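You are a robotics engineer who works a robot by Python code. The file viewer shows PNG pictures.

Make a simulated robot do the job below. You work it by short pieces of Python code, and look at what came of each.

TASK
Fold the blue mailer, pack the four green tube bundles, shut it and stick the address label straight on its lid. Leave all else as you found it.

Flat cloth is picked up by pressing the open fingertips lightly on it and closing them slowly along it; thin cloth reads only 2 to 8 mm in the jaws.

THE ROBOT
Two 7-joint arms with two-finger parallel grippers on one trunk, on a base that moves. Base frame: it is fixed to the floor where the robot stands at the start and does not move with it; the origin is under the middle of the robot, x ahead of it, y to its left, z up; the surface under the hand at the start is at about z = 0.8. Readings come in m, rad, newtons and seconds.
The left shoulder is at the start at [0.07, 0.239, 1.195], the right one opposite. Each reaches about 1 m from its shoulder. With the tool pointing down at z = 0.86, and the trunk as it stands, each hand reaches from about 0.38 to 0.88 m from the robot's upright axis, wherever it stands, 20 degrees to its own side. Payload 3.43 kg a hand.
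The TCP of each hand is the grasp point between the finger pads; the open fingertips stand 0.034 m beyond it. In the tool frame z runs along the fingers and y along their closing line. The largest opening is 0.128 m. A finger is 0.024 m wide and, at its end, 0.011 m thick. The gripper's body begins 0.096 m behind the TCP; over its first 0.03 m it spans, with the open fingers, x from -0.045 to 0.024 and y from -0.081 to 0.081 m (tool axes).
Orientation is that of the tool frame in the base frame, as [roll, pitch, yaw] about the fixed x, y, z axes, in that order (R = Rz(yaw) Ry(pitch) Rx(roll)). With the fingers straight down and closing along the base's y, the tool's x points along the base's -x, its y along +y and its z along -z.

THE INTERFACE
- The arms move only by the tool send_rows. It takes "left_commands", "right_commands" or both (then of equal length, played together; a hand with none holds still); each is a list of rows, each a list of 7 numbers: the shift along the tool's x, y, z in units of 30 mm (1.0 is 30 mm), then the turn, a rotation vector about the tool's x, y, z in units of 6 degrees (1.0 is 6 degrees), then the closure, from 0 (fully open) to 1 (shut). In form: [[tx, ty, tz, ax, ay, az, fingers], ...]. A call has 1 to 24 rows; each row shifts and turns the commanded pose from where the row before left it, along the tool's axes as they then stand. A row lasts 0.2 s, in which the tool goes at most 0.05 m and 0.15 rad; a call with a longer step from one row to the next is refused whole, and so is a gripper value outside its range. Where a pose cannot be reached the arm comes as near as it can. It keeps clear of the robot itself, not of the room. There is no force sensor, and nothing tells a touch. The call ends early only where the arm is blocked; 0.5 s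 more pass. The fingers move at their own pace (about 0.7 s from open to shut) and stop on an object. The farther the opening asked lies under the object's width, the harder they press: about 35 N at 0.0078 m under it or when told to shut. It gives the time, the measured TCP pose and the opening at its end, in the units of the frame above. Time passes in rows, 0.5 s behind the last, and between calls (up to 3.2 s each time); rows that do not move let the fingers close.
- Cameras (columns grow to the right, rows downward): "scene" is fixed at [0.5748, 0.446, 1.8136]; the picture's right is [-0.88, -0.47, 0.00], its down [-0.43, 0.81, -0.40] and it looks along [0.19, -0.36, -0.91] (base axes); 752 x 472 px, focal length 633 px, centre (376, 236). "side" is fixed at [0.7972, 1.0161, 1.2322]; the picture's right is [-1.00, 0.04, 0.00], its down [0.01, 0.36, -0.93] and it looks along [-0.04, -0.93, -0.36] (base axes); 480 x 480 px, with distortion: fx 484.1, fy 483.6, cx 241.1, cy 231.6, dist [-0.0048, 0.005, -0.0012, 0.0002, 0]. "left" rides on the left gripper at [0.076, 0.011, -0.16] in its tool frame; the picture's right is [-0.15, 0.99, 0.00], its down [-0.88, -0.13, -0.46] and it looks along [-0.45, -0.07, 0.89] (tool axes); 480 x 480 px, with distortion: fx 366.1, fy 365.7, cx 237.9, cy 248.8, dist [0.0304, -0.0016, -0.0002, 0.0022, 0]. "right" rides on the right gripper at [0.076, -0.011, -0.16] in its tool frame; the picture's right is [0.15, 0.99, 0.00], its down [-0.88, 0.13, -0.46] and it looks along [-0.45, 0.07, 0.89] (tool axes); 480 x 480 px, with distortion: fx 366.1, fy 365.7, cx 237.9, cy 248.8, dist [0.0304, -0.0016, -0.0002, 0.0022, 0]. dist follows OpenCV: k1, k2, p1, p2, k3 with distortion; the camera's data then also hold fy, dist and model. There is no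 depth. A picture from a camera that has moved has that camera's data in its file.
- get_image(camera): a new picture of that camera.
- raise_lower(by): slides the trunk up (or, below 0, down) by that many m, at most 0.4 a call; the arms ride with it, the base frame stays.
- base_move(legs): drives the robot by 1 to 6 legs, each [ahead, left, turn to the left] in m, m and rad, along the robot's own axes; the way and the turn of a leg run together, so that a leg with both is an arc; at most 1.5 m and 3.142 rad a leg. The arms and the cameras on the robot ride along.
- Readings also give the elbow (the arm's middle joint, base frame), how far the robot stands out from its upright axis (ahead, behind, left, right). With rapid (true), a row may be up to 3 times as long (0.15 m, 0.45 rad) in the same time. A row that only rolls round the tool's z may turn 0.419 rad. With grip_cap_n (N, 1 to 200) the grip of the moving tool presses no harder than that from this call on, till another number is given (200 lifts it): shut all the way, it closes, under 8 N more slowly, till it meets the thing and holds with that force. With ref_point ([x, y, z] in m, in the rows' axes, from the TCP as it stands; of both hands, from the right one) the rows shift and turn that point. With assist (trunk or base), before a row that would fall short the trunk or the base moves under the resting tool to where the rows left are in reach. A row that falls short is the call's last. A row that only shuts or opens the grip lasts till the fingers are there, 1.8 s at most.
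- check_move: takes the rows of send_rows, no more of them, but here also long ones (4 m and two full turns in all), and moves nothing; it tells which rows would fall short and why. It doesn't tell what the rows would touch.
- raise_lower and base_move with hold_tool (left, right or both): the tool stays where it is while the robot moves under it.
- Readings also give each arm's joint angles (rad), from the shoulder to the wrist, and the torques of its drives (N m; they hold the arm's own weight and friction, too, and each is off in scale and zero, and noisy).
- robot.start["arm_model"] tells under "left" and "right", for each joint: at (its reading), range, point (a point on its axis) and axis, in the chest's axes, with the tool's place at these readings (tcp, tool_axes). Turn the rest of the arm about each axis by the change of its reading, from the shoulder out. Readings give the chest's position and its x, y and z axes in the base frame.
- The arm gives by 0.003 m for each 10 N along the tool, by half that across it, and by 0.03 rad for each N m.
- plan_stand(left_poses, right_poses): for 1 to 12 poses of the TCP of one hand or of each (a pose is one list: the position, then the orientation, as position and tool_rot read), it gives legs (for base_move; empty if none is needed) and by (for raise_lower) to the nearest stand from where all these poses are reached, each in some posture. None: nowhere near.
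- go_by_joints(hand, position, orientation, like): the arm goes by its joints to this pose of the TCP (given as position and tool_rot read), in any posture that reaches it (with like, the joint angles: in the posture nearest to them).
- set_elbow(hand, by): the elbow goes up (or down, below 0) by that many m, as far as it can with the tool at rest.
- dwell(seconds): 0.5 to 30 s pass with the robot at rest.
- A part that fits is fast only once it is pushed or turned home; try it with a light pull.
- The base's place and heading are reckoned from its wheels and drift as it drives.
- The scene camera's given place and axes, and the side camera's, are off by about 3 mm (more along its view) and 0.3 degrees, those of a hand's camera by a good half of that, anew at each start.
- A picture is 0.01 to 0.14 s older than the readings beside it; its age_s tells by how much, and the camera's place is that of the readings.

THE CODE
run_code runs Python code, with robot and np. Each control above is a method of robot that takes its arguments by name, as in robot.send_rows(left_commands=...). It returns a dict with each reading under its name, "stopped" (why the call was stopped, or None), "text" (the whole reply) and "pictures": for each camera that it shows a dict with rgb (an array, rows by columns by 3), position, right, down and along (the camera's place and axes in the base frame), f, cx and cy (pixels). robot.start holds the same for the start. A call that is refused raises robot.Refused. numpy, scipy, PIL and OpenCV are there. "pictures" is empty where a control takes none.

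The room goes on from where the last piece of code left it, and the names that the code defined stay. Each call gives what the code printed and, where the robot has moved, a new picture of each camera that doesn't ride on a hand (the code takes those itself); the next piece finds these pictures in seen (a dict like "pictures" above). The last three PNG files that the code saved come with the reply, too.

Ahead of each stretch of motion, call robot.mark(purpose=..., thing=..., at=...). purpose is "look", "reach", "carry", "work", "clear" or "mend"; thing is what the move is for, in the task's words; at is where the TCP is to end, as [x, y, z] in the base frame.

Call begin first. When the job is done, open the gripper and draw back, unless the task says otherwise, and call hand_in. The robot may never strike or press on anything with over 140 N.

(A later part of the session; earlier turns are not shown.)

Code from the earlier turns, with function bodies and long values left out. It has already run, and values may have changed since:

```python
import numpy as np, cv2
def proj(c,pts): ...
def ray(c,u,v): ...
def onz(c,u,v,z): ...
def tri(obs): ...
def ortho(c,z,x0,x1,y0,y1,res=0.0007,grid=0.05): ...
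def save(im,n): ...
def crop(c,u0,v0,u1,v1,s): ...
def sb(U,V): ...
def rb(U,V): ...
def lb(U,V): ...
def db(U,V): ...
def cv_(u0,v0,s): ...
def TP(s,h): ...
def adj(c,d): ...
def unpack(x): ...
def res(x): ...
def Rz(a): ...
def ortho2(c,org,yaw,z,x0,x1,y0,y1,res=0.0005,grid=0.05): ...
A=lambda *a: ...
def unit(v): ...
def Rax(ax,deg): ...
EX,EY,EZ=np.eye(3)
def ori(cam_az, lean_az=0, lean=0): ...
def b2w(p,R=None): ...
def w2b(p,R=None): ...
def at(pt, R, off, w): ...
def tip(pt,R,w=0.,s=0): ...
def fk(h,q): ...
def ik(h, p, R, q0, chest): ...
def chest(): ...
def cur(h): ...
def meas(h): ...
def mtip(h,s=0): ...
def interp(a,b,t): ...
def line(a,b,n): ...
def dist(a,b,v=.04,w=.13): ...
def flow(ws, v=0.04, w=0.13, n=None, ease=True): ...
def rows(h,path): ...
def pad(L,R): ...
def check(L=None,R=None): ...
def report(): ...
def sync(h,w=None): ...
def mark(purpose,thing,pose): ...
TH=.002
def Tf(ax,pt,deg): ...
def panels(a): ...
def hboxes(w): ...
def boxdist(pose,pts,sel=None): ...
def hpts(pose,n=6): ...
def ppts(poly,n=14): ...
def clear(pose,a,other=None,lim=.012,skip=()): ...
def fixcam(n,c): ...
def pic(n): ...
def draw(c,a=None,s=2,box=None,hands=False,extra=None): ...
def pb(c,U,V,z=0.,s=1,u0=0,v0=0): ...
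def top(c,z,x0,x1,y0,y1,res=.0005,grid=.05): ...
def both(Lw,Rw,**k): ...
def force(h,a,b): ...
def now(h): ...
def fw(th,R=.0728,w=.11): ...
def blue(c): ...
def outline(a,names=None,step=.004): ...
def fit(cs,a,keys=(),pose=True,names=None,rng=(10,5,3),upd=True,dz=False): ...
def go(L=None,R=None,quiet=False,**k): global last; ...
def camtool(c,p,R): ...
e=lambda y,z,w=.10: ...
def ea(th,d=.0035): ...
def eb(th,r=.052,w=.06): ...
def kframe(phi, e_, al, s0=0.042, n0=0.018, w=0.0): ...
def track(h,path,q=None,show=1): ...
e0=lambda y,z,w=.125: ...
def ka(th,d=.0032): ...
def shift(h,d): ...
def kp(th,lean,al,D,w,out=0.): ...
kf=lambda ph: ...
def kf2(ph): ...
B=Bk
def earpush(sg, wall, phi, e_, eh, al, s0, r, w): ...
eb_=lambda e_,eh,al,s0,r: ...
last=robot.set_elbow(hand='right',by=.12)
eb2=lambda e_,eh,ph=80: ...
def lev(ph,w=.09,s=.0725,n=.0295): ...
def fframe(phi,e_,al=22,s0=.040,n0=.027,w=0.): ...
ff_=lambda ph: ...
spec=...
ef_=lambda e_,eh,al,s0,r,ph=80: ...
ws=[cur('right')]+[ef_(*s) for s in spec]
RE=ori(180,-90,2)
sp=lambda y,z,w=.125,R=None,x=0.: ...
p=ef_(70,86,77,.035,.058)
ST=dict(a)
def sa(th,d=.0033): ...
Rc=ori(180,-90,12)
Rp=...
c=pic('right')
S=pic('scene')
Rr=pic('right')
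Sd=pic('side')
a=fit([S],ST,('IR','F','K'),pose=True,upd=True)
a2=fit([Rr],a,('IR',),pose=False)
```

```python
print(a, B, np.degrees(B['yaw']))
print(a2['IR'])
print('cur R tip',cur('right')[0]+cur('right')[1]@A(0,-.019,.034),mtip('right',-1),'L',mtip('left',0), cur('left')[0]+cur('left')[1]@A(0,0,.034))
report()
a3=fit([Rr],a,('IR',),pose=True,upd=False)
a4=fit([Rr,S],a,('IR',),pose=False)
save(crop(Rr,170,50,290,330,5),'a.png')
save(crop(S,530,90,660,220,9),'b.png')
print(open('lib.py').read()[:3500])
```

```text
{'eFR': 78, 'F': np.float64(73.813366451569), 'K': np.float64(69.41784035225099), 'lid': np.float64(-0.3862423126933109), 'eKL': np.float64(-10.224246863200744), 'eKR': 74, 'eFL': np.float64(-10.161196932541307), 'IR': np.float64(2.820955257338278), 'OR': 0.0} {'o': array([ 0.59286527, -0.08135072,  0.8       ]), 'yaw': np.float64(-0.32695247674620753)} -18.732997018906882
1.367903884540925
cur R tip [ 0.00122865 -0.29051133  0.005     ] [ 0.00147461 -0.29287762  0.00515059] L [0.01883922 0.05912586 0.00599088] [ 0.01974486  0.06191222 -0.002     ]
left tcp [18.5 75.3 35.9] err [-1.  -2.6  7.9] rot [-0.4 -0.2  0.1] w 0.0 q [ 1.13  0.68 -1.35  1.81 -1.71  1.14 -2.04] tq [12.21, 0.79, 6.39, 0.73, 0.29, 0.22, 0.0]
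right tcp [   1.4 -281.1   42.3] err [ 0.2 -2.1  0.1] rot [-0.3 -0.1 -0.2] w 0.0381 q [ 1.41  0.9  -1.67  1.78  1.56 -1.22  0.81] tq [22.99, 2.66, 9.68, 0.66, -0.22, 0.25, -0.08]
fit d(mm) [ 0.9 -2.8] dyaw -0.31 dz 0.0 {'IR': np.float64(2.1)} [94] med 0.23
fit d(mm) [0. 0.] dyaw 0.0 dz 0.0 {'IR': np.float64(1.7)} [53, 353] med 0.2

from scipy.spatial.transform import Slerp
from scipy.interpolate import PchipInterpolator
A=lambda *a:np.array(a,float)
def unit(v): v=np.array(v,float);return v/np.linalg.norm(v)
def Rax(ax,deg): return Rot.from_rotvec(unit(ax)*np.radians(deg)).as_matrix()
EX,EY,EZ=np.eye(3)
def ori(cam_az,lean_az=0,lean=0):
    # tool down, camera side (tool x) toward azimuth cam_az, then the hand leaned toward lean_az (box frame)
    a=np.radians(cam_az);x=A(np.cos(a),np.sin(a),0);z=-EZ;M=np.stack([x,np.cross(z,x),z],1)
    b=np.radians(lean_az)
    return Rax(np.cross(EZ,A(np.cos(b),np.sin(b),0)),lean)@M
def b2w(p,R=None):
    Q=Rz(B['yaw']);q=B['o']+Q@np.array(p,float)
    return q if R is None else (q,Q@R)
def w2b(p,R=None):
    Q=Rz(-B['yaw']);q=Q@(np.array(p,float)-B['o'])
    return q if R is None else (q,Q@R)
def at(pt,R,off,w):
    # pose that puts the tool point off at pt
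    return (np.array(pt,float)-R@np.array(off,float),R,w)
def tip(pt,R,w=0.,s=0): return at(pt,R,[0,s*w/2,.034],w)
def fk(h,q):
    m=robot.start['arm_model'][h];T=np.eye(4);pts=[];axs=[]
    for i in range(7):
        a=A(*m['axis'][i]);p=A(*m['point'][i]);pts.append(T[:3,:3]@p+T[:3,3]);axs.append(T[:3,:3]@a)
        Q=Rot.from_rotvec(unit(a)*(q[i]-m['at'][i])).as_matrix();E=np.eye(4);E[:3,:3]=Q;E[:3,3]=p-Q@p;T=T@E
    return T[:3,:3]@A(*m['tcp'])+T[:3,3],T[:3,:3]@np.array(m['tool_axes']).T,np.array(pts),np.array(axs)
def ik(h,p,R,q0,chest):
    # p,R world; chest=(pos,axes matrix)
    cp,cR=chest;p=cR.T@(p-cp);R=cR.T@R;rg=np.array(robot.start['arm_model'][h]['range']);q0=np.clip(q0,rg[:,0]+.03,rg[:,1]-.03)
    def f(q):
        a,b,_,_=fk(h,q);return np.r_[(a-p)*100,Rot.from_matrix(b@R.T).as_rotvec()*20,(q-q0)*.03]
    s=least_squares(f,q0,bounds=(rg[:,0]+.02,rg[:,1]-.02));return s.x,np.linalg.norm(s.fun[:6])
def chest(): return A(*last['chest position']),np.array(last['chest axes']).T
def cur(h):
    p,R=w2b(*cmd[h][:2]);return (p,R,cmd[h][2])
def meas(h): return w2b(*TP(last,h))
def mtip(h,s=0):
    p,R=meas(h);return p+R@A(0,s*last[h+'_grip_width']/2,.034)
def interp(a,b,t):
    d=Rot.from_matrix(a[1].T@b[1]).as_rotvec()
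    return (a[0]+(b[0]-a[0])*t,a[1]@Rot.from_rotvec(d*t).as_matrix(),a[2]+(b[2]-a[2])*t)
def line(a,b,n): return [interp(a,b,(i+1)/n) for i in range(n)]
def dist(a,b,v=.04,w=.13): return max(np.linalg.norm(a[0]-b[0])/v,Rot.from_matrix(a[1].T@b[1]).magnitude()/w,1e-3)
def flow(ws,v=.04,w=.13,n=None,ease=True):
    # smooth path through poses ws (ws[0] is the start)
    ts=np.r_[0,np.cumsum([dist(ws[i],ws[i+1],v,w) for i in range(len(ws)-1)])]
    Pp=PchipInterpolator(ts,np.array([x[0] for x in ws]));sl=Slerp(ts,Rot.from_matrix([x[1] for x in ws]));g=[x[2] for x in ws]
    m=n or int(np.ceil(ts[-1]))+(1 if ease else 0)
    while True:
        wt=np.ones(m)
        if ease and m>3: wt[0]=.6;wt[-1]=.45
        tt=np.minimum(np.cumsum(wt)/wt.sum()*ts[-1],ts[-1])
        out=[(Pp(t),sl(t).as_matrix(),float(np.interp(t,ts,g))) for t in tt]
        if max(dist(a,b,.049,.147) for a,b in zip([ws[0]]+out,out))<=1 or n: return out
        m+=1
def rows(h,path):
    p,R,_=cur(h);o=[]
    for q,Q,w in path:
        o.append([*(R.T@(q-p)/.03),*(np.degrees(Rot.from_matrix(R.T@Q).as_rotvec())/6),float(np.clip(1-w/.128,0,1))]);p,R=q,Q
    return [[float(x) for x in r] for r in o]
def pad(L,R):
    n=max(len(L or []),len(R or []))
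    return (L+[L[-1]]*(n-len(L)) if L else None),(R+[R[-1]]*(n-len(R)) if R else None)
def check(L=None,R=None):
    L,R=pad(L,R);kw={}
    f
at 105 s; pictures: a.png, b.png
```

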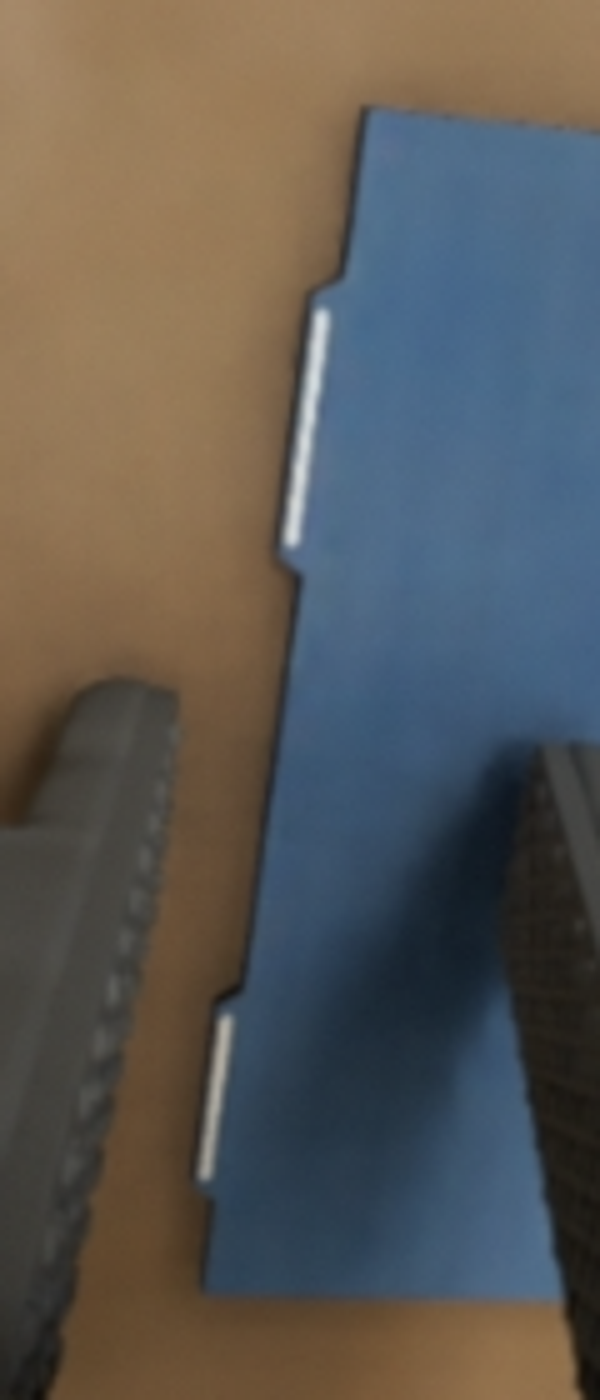

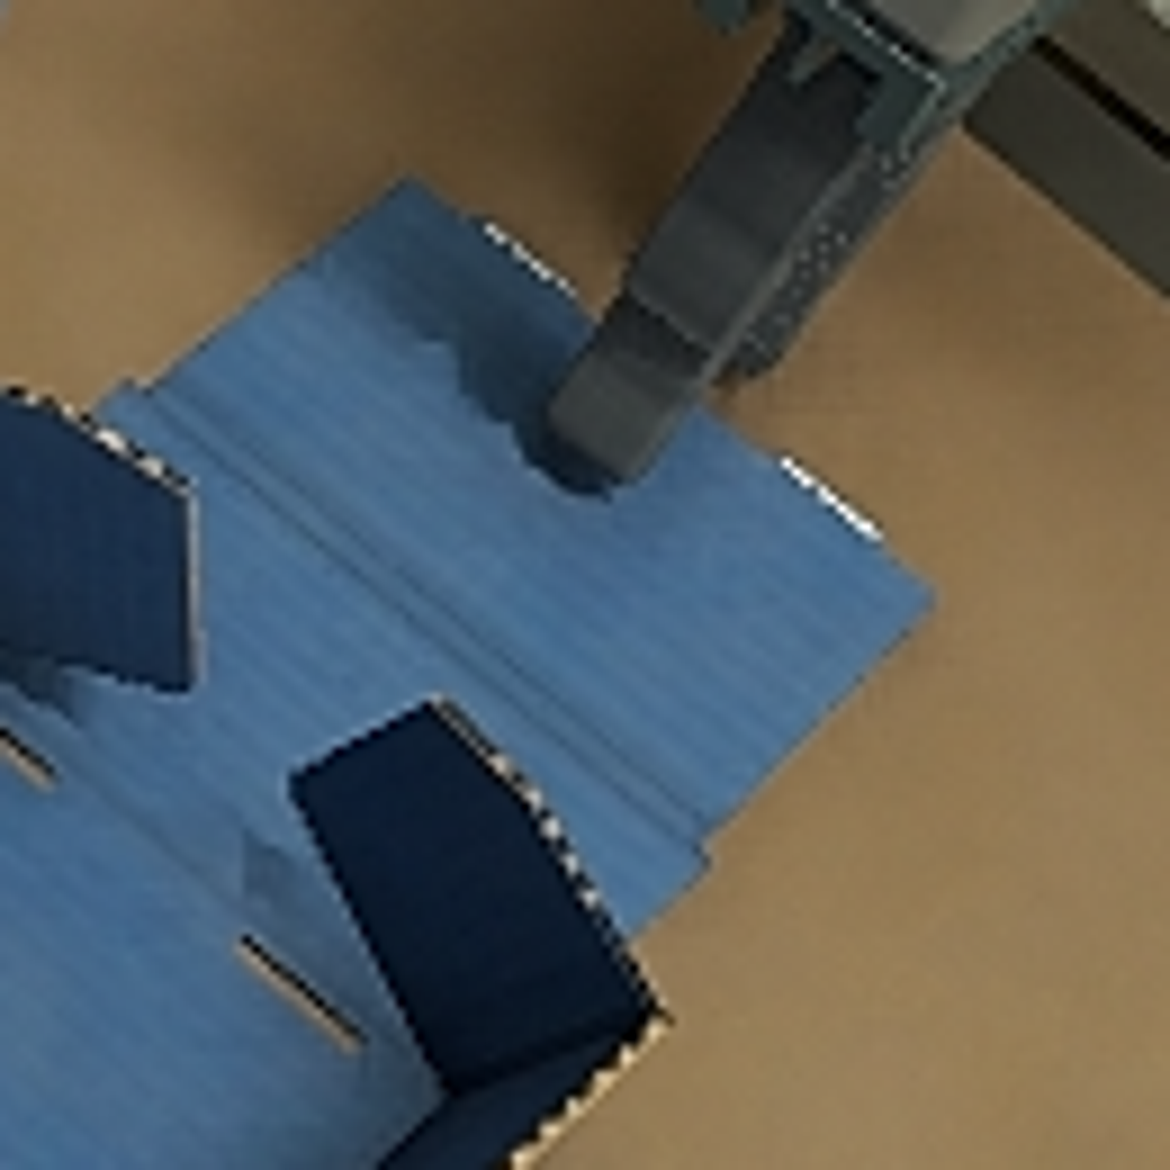

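```python
ST.update(F=73.8,K=69.4,IR=2.,OR=0.)
def fpin(phi,s=.035,y=.04,w=0.,lean=28,T=None,dz=0.):
    Fw=(np.eye(4) if T is None else T)@Tf(EY,(-.0767,0),phi);l=np.radians(lean)
    z=A(np.cos(l),-np.sin(l),0);x=A(-np.sin(l),-np.cos(l),0);M=Fw[:3,:3]@np.stack([x,np.cross(z,x),z],1)
    return tip((Fw@A(-.0767-s,y,TH/2,1))[:3]+A(0,0,dz),M,w)
def tc(y,z,lean,x=-.008,w=0.):
    # right hand: upper (inner) finger's back corner at (x,y,z)
    return at([x,y,z],ori(180,-90,lean),[0,w/2+.011,.034],w)
L0=cur('left');R0=cur('right')
print((ori(180,-90,35)@EY).round(2))
Pn=fpin(73.8,w=.026)
Pa=fpin(73.8,s=.092,y=.066,w=.034)
Pm=interp(L0,Pa,.45);Pm=tip([-.02,.068,.075],Pm[1],.02)
Lw=flow([L0,(L0[0]+A(0,.004,.022),L0[1],.004),Pm,(Pa[0]+A(.004,0,.008),Pa[1],Pa[2]),fpin(73.8,s=.07,y=.056,w=.03),Pn],v=.035)
Rw=flow([R0,tc(-.268,.021,18,w=.018),tc(-.288,.02,30),tc(-.289,.0148,35)],v=.02,w=.07)
print(len(Lw),len(Rw))
for p in Lw: print((p[0]*1000).round(),clear(p,ST,lim=.008))
for p in Rw: print((p[0]*1000).round(),clear(p,ST,lim=.008), hpts(p)[hpts(p)[:,1]<-.385][:,2].min().round(3) if (hpts(p)[:,1]<-.385).any() else None)
check(Lw,Rw)
print(track('left',Lw))
```

```text
[0.   0.82 0.57]
15 7
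[20. 82. 49.] {'zmin': np.float64(12.9)}
[17. 83. 66.] {'zmin': np.float64(28.5)}
[10. 84. 79.] {'zmin': np.float64(40.5)}
[ 0. 85. 89.] {'zmin': np.float64(49.5)}
[-11.  85.  97.] {'zmin': np.float64(56.3)}
[-22.  85. 103.] {'zmin': np.float64(61.6)}
[-34.  85. 108.] {'zmin': np.float64(66.3)}
[-50.  85. 114.] {'zmin': np.float64(71.0)}
[-68.  85. 118.] {'zmin': np.float64(75.4)}
[-85.  84. 122.] {'F': ('tip+', np.float64(4.4)), 'zmin': np.float64(79.1)}
[-98.  84. 125.] {'zmin': np.float64(82.0)}
[-106.   83.  126.] {'zmin': np.float64(83.8)}
[-106.   76.  110.] {'zmin': np.float64(68.1)}
[-100.   63.   77.] {'zmin': np.float64(35.4)}
[-95.  56.  63.] {'zmin': np.float64(22.5)}
[  -4. -287.   45.] {'zmin': np.float64(5.4)} 0.118
[  -8. -298.   47.] {'zmin': np.float64(8.6)} 0.113
[  -8. -305.   47.] {'zmin': np.float64(8.9)} 0.106
[  -8. -310.   46.] {'zmin': np.float64(9.0)} 0.097
[  -8. -314.   44.] {'zmin': np.float64(9.0)} 0.088
[  -8. -317.   40.] {'zmin': np.float64(5.2)} 0.075
[  -8. -318.   36.] {'zmin': np.float64(2.2)} 0.069
every row is in reach
0 [ 1.14  0.69 -1.34  1.8  -1.68  1.16 -2.05] 0.0 elbow [-0.15  0.48  0.26]
1 [ 1.15  0.71 -1.32  1.84 -1.68  1.16 -1.91] 0.0 elbow [-0.16  0.49  0.26]
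2 [ 1.16  0.73 -1.3   1.89 -1.69  1.16 -1.75] 0.0 elbow [-0.16  0.5   0.27]
3 [ 1.15  0.75 -1.29  1.95 -1.72  1.16 -1.58] 0.0 elbow [-0.17  0.5   0.27]
4 [ 1.15  0.77 -1.27  2.01 -1.75  1.16 -1.4 ] 0.0 elbow [-0.17  0.51  0.27]
5 [ 1.14  0.78 -1.26  2.07 -1.79  1.16 -1.23] 0.0 elbow [-0.18  0.52  0.27]
6 [ 1.12  0.8  -1.25  2.13 -1.83  1.17 -1.05] 0.0 elbow [-0.18  0.52  0.27]
7 [ 1.11  0.81 -1.23  2.2  -1.88  1.19 -0.86] 0.0 elbow [-0.19  0.52  0.26]
8 [ 1.09  0.82 -1.22  2.27 -1.93  1.21 -0.66] 0.0 elbow [-0.19  0.53  0.26]
9 [ 1.07  0.82 -1.2   2.34 -1.98  1.25 -0.47] 0.0 elbow [-0.19  0.53  0.25]
10 [ 1.05  0.81 -1.18  2.39 -2.03  1.3  -0.29] 0.0 elbow [-0.19  0.53  0.25]
11 [ 1.04  0.79 -1.17  2.43 -2.06  1.34 -0.13] 0.0 elbow [-0.19  0.52  0.24]
12 [ 1.    0.77 -1.18  2.42 -2.12  1.34 -0.07] 0.0 elbow [-0.19  0.51  0.23]
13 [ 0.95  0.74 -1.22  2.36 -2.21  1.31 -0.09] 0.0 elbow [-0.2   0.5   0.21]
14 [ 0.93  0.72 -1.24  2.33 -2.23  1.3  -0.1 ] 0.0 elbow [-0.2  0.5  0.2]
[ 0.92995708  0.71992188 -1.23635626  2.32944465 -2.23338846  1.29579313
 -0.10476247]
at 105 s; pictures: scene, side
```

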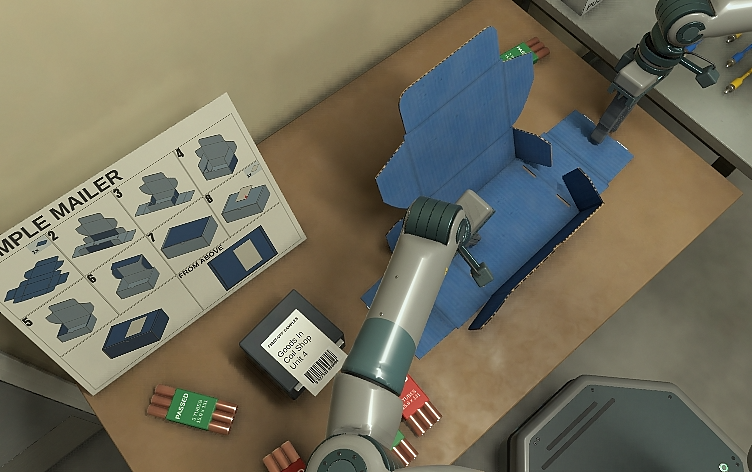

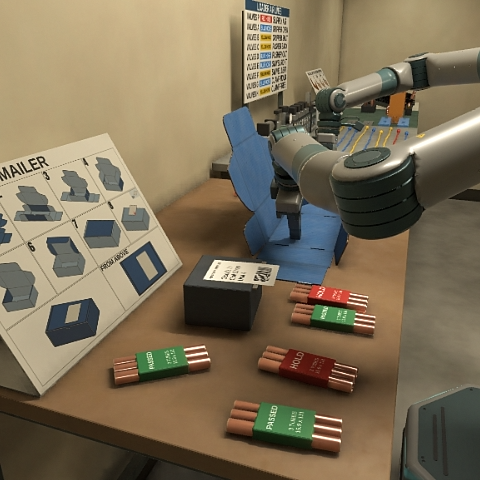

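```python
Pm=tip([-.02,.068,.081],Pm[1],.02)
Lw=flow([L0,(L0[0]+A(0,.004,.022),L0[1],.004),Pm,(Pa[0]+A(.006,0,.011),Pa[1],Pa[2]),fpin(73.8,s=.07,y=.056,w=.03),Pn],v=.035)
print(min(clear(p,ST,lim=.05).get('F',(0,99))[1] for p in Lw))
Lw+= [fpin(73.8,w=0.)]*2
mark('reach','blue mailer front wall',Pn)
go(Lw,Rw)
S=pic('scene');a=fit([S],ST,('IR','F','K'),pose=True,upd=False)
save(draw(S,a,3,(340,20,740,380)),'a.png');save(draw(pic('left'),a,2),'b.png');save(draw(pic('right'),a,2),'c.png')
```

```text
8.0
left tcp [-96.6  50.8  66.6] err [-1.8 -5.1  3.2] rot [ 0.1 -0.2 -0.1] w 0.0027 q [ 0.95  0.71 -1.25  2.35 -2.24  1.31 -0.08] tq [12.81, 2.6, 9.85, 3.28, 0.65, 0.0, 0.0]
right tcp [  -6.9 -320.6   37.6] err [ 1.1 -3.1  1.3] rot [-0.4 -0.2 -0.2] w 0.0 q [ 1.25  1.06 -1.54  1.64  1.98 -1.06  0.33] tq [21.05, 4.8, 9.21, 1.34, 0.14, 0.05, -0.05]
fit d(mm) [-2.1  3. ] dyaw -0.18 dz -0.0 {'IR': np.float64(2.5), 'F': np.float64(75.5), 'K': np.float64(68.9)} [376] med 0.19
at 110 s; pictures: scene, side, a.png, b.png, c.png
```

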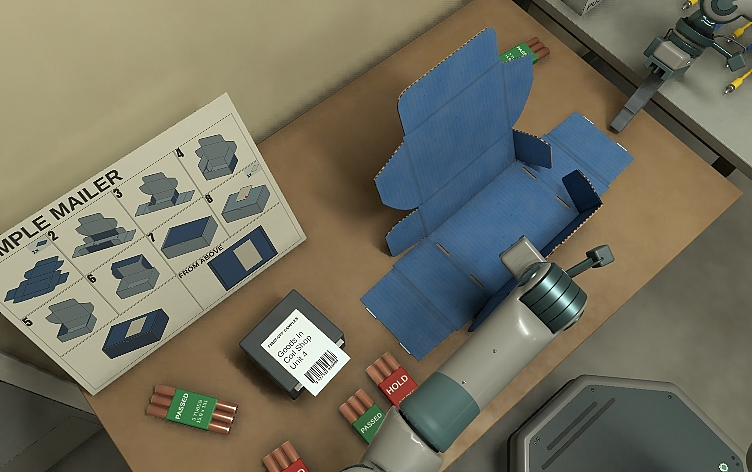

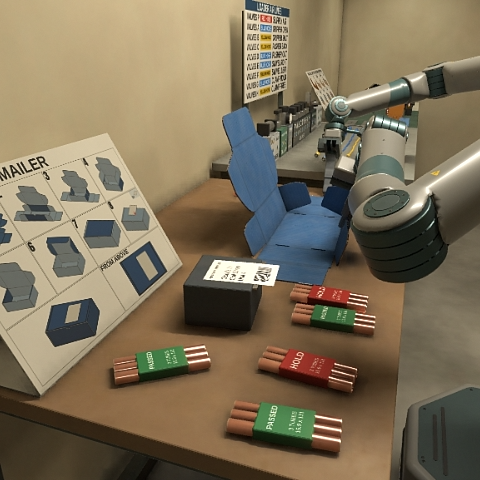

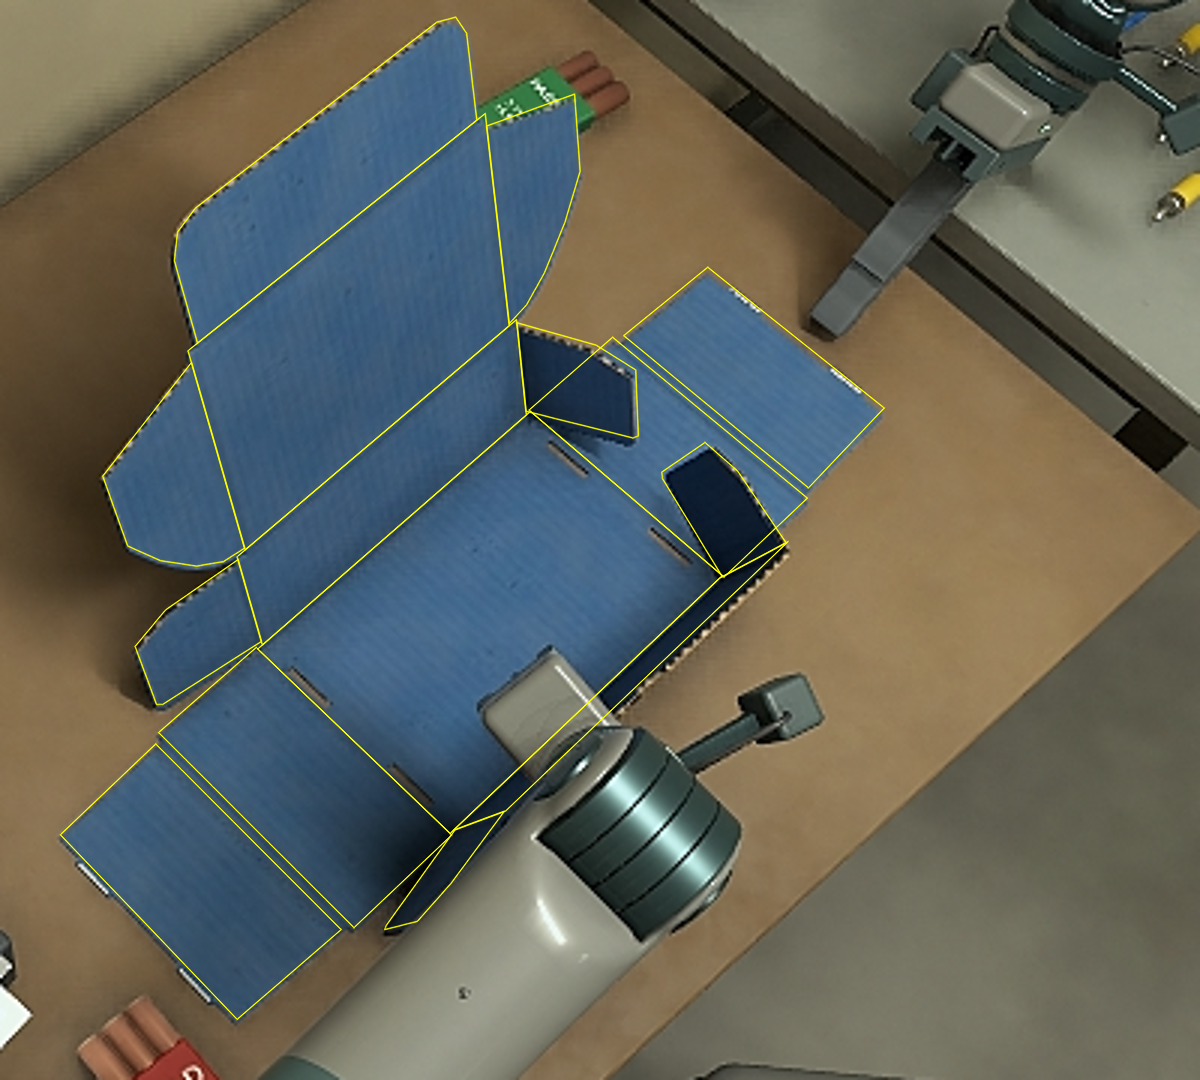

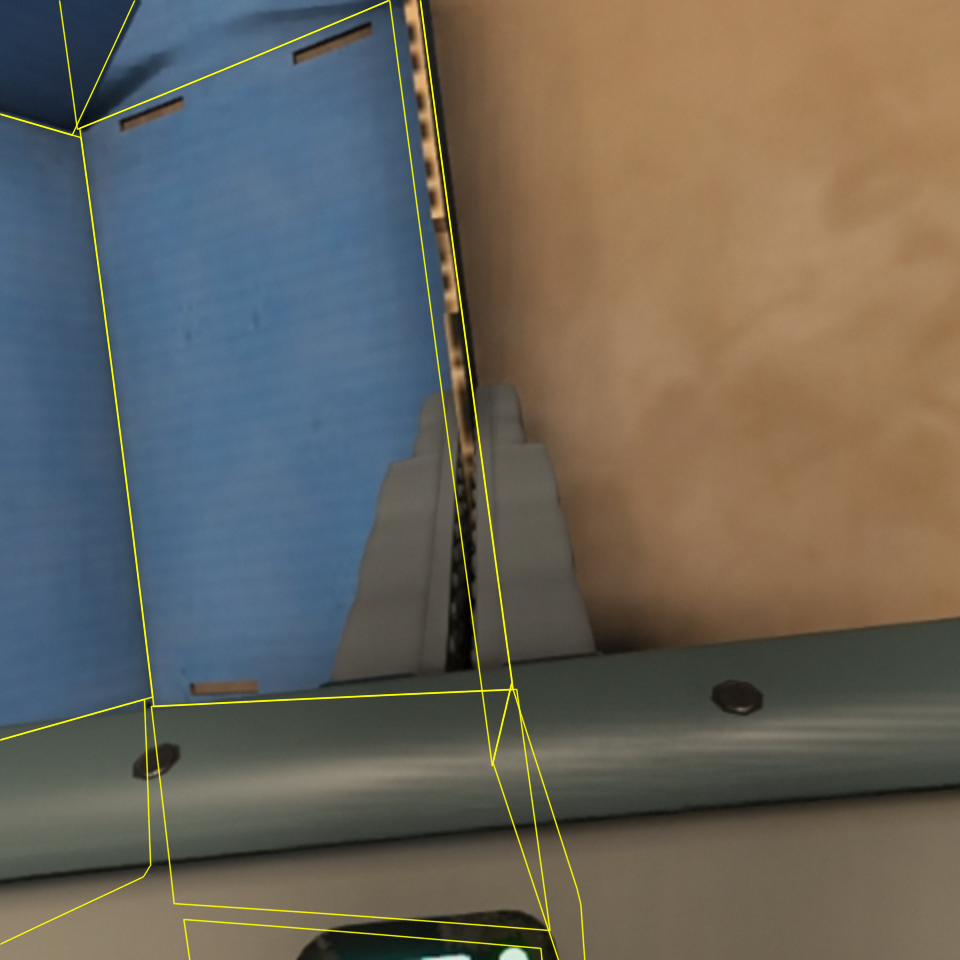

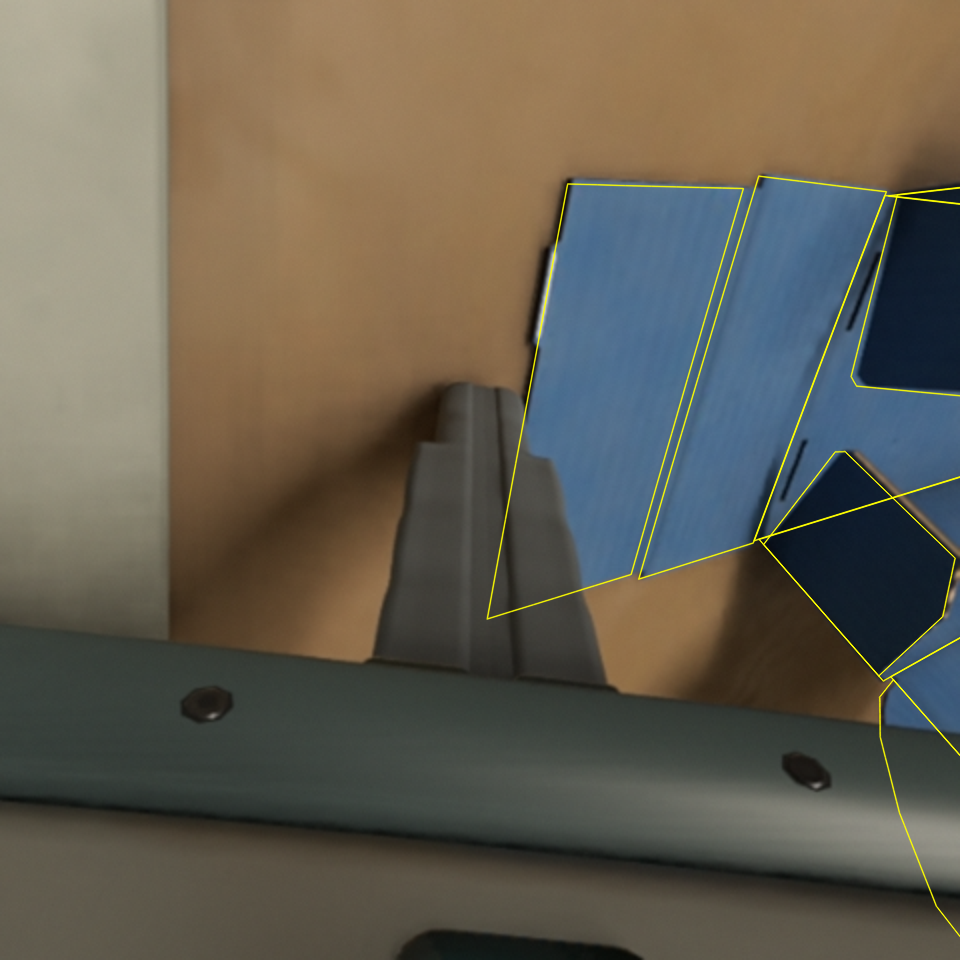

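```python
ST=fit([S],ST,('IR','F','K'),pose=True,upd=True)
Lm=meas('left');Lc=cur('left');F0=ST['F']
def lmove(tilt=0.,phi=None,d=(0,0,0)):
    # left hand carries the pinched front wall: wall angle phi, blank tilted about the back crease
    T=Tf(EY,(.0767,0),tilt)@Tf(EY,(-.0767,0),(F0 if phi is None else phi)-F0);Q=T[:3,:3]
    return (Q@Lm[0]+T[:3,3]+(Lc[0]-Lm[0])+A(*d),Q@Lc[1],0.)
Lw=[lmove(t) for t in (3,8,13,17,18.5,18.5,18.5)]
R0=cur('right');Rg=tc(-.2695,.0148,35)
Rw=[R0]*3+[interp(R0,Rg,t) for t in(.15,.5,.85,1)]
check(Lw,Rw)
mark('work','blue mailer right side panel',Rg)
go(Lw,Rw)
S=pic('scene')
save(crop(S,340,20,740,380,3),'a.png');save(crop(pic('left'),0,0,480,480,2),'b.png');save(crop(pic('right'),0,0,480,480,2),'c.png')
```

```text
fit d(mm) [-2.1  3. ] dyaw -0.18 dz -0.0 {'IR': np.float64(2.5), 'F': np.float64(75.5), 'K': np.float64(68.9)} [376] med 0.19
every row is in reach
left tcp [-64.2  49.3 115. ] err [-0.9 -3.4  0.6] rot [ 0.  -0.2  0.2] w 0.0027 q [ 1.1   0.67 -1.17  2.11 -1.72  1.36 -0.18] tq [16.02, 1.98, 13.07, 1.4, 0.52, -0.24, -0.08]
right tcp [  -7.9 -299.7   36.7] err [ 0.1 -1.7  0.4] rot [-0.4 -0.2 -0. ] w 0.0 q [ 1.25  1.04 -1.54  1.68  1.94 -1.03  0.39] tq [21.21, 5.52, 10.03, 1.65, 0.03, 0.31, 0.02]
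at 113 s; pictures: scene, side, a.png, b.png, c.png
```

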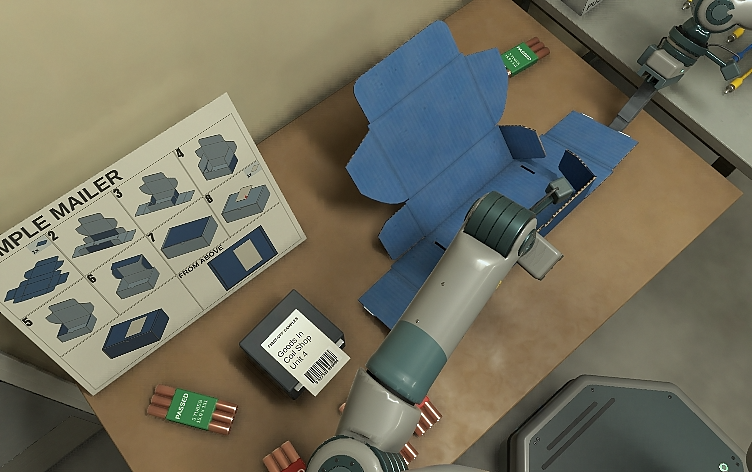

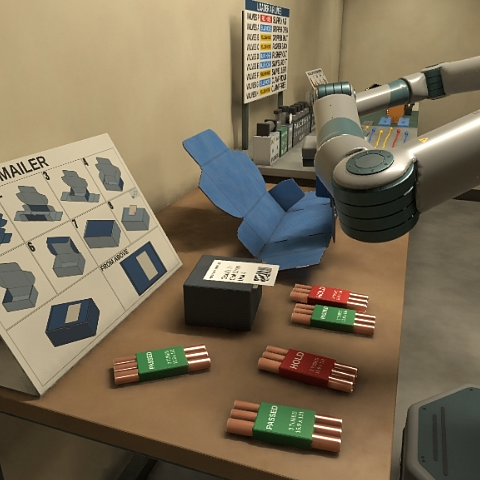

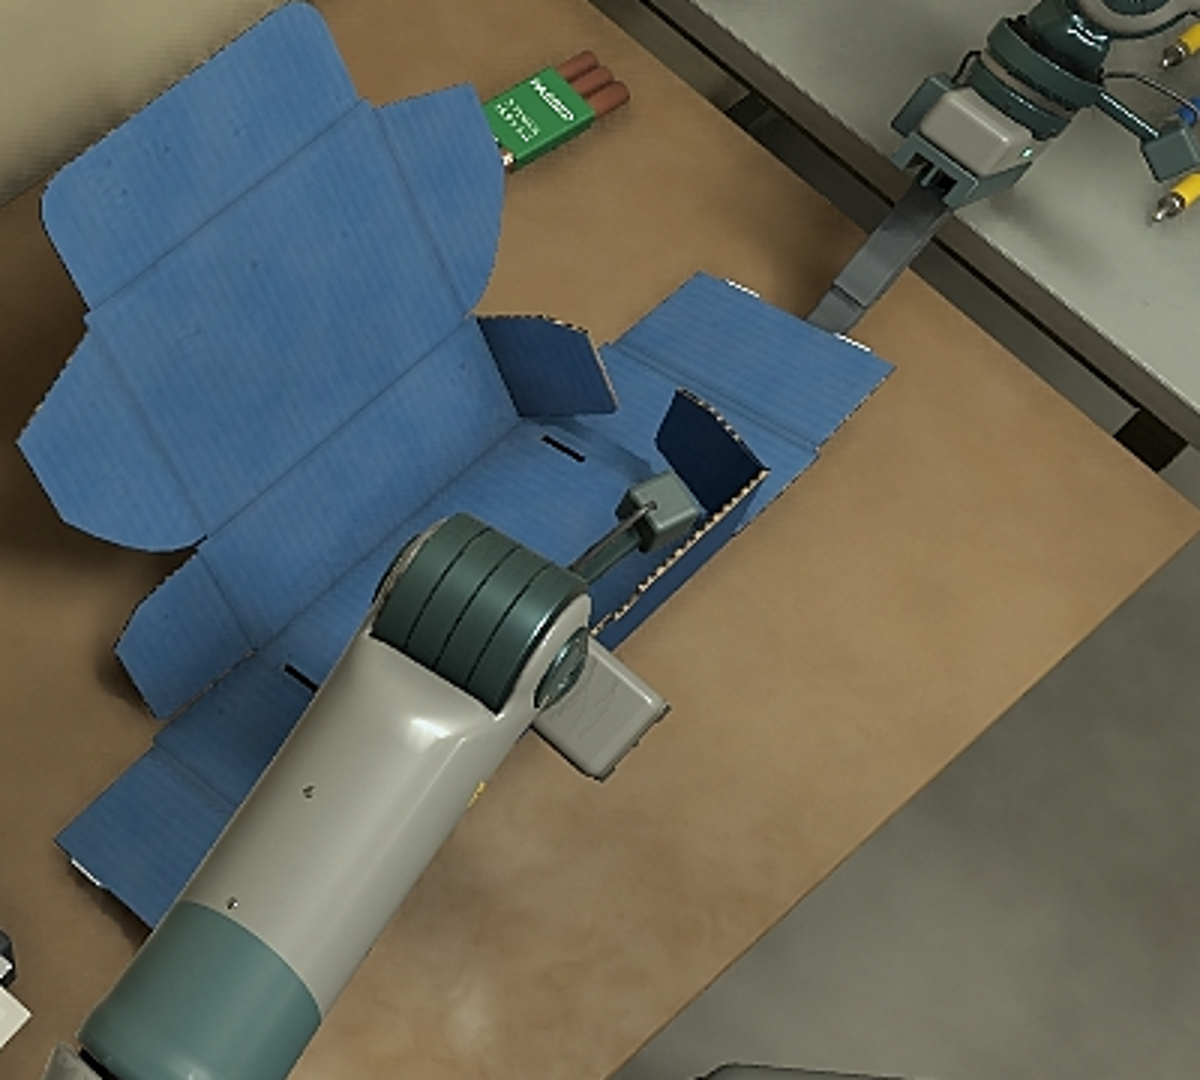

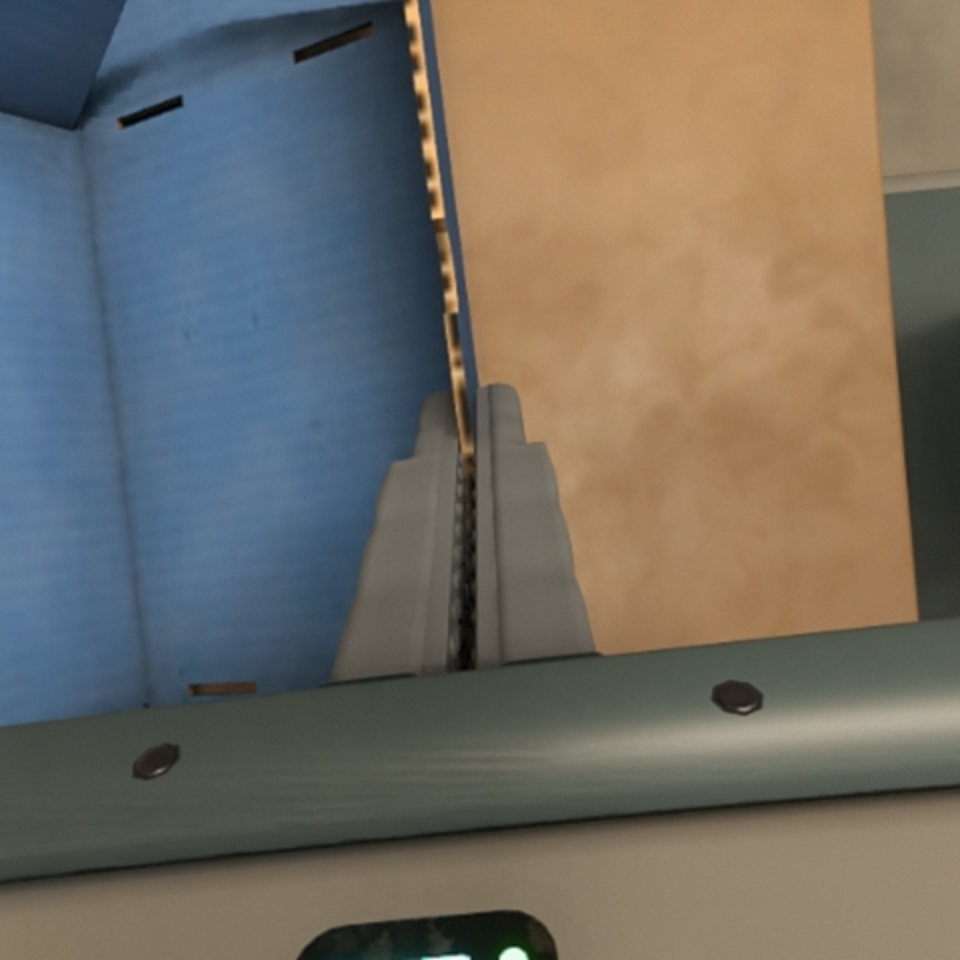

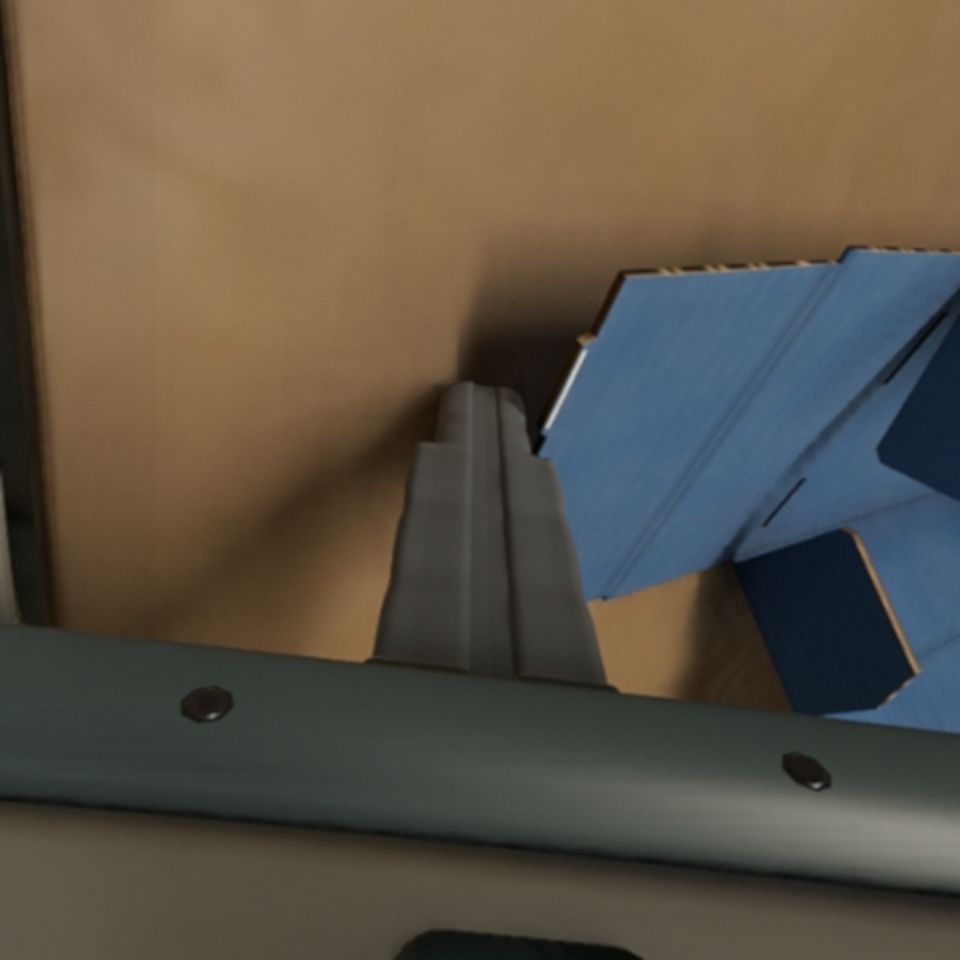

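```python
R0=cur('right')
Rw=flow([R0,tc(-.263,.033,43),tc(-.245,.058,52),tc(-.21,.06,56,x=-.005),tc(-.174,.052,58,x=-.002),tc(-.152,.054,59,x=0),tc(-.135,.061,60,x=0),tc(-.1205,.065,62,x=0)],v=.015,w=.06)
Lw=[lmove(t) for t in (16.5,12,7,3,.8,0)]
print(len(Rw))
for p in Rw:
    h=hpts(p);m=h[:,1]<-.385;print((p[0]*1000).round(),h[:,2].min().round(3),h[m][:,2].min().round(3) if m.any() else None)
check(Lw,Rw);track('right',Rw)
```

```text
15
[  -8. -298.   39.] 0.006 0.067
[  -8. -296.   45.] 0.012 0.066
[  -8. -294.   51.] 0.019 0.065
[  -8. -290.   60.] 0.029 0.067
[  -8. -283.   68.] 0.038 0.068
[  -8. -275.   70.] 0.041 0.064
[  -7. -260.   70.] 0.041 0.06
[  -5. -245.   70.] 0.042 0.07
[  -4. -231.   67.] 0.039 0.097
[  -3. -217.   62.] 0.034 0.115
[  -1. -203.   61.] 0.034 0.112
[  -0. -189.   62.] 0.035 0.124
[   0. -176.   66.] 0.04 0.126
[   0. -162.   70.] 0.044 0.137
[   0. -156.   71.] 0.045 0.134
every row is in reach
0 [ 1.23  1.03 -1.53  1.65  1.99 -1.04  0.35] 0.0 elbow [-0.3  -0.59  0.31]
1 [ 1.21  1.04 -1.5   1.63  2.06 -1.04  0.29] 0.0 elbow [-0.3  -0.6   0.31]
2 [ 1.19  1.05 -1.47  1.62  2.12 -1.04  0.24] 0.0 elbow [-0.3 -0.6  0.3]
3 [ 1.17  1.05 -1.45  1.61  2.18 -1.04  0.2 ] 0.0 elbow [-0.31 -0.6   0.3 ]
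4 [ 1.15  1.05 -1.42  1.6   2.23 -1.04  0.17] 0.0 elbow [-0.31 -0.6   0.3 ]
5 [ 1.13  1.04 -1.41  1.6   2.28 -1.03  0.14] 0.0 elbow [-0.31 -0.6   0.29]
6 [ 1.11  1.03 -1.4   1.6   2.29 -1.01  0.14] 0.0 elbow [-0.3  -0.59  0.29]
7 [ 1.1   1.01 -1.39  1.61  2.31 -0.99  0.14] 0.0 elbow [-0.3  -0.59  0.28]
8 [ 1.09  0.99 -1.4   1.61  2.31 -0.97  0.14] 0.0 elbow [-0.29 -0.58  0.28]
9 [ 1.08  0.97 -1.4   1.61  2.31 -0.95  0.14] 0.0 elbow [-0.29 -0.58  0.27]
10 [ 1.08  0.95 -1.4   1.62  2.31 -0.92  0.15] 0.0 elbow [-0.28 -0.57  0.27]
11 [ 1.07  0.93 -1.4   1.63  2.3  -0.9   0.17] 0.0 elbow [-0.28 -0.57  0.26]
12 [ 1.08  0.91 -1.4   1.64  2.3  -0.88  0.19] 0.0 elbow [-0.27 -0.56  0.26]
13 [ 1.07  0.9  -1.39  1.65  2.31 -0.86  0.19] 0.0 elbow [-0.27 -0.56  0.26]
14 [ 1.06  0.89 -1.39  1.65  2.32 -0.86  0.18] 0.0 elbow [-0.27 -0.56  0.25]
at 113 s; pictures: scene, side
```

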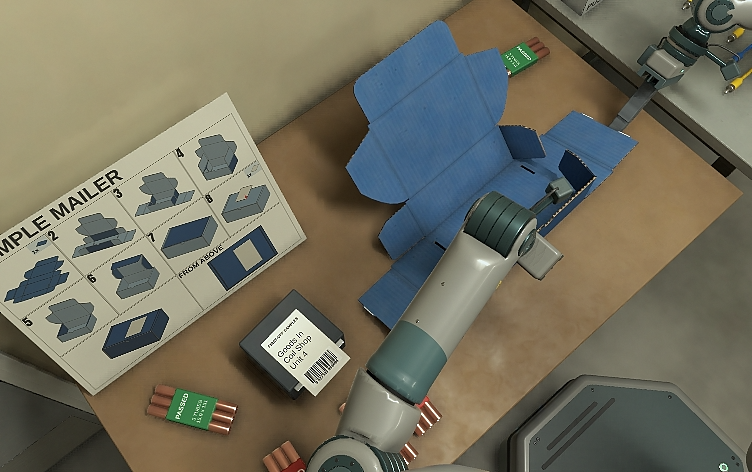

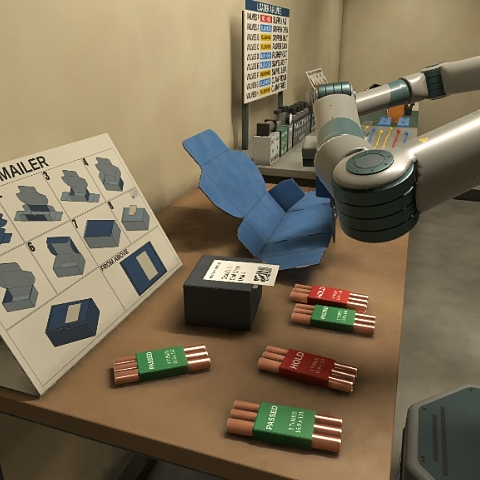

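```python
mark('work','blue mailer right side wall',Rw[-1])
go(Lw,Rw[:11])
S=pic('scene');ST.update(OR=41,IR=8)
a=fit([S],ST,('OR','IR','F','K'),pose=True,upd=False)
save(draw(S,a,3,(340,20,740,380)),'a.png');save(draw(pic('left'),a,2),'b.png');save(draw(pic('right'),a,2),'c.png')
```

```text
left tcp [-94.   51.2  66.5] err [-1.1 -1.4  3.1] rot [-0.2  0.1 -0. ] w 0.0027 q [ 0.95  0.72 -1.25  2.35 -2.24  1.3  -0.08] tq [13.23, 0.99, 9.27, 3.0, 0.34, 0.21, -0.17]
right tcp [  -0.9 -204.8   61.2] err [ 0.6 -1.5  0.4] rot [-0.2 -0.3 -0.2] w 0.0 q [ 1.07  0.96 -1.39  1.64  2.29 -0.92  0.16] tq [21.93, 4.49, 10.07, 3.33, 0.75, 0.37, 0.04]
fit d(mm) [0.4 5.3] dyaw 0.63 dz 0.0 {'OR': np.float64(44.7), 'IR': np.float64(-1.1), 'F': np.float64(75.9), 'K': np.float64(63.9)} [381] med 0.21
at 116 s; pictures: scene, side, a.png, b.png, c.png
```

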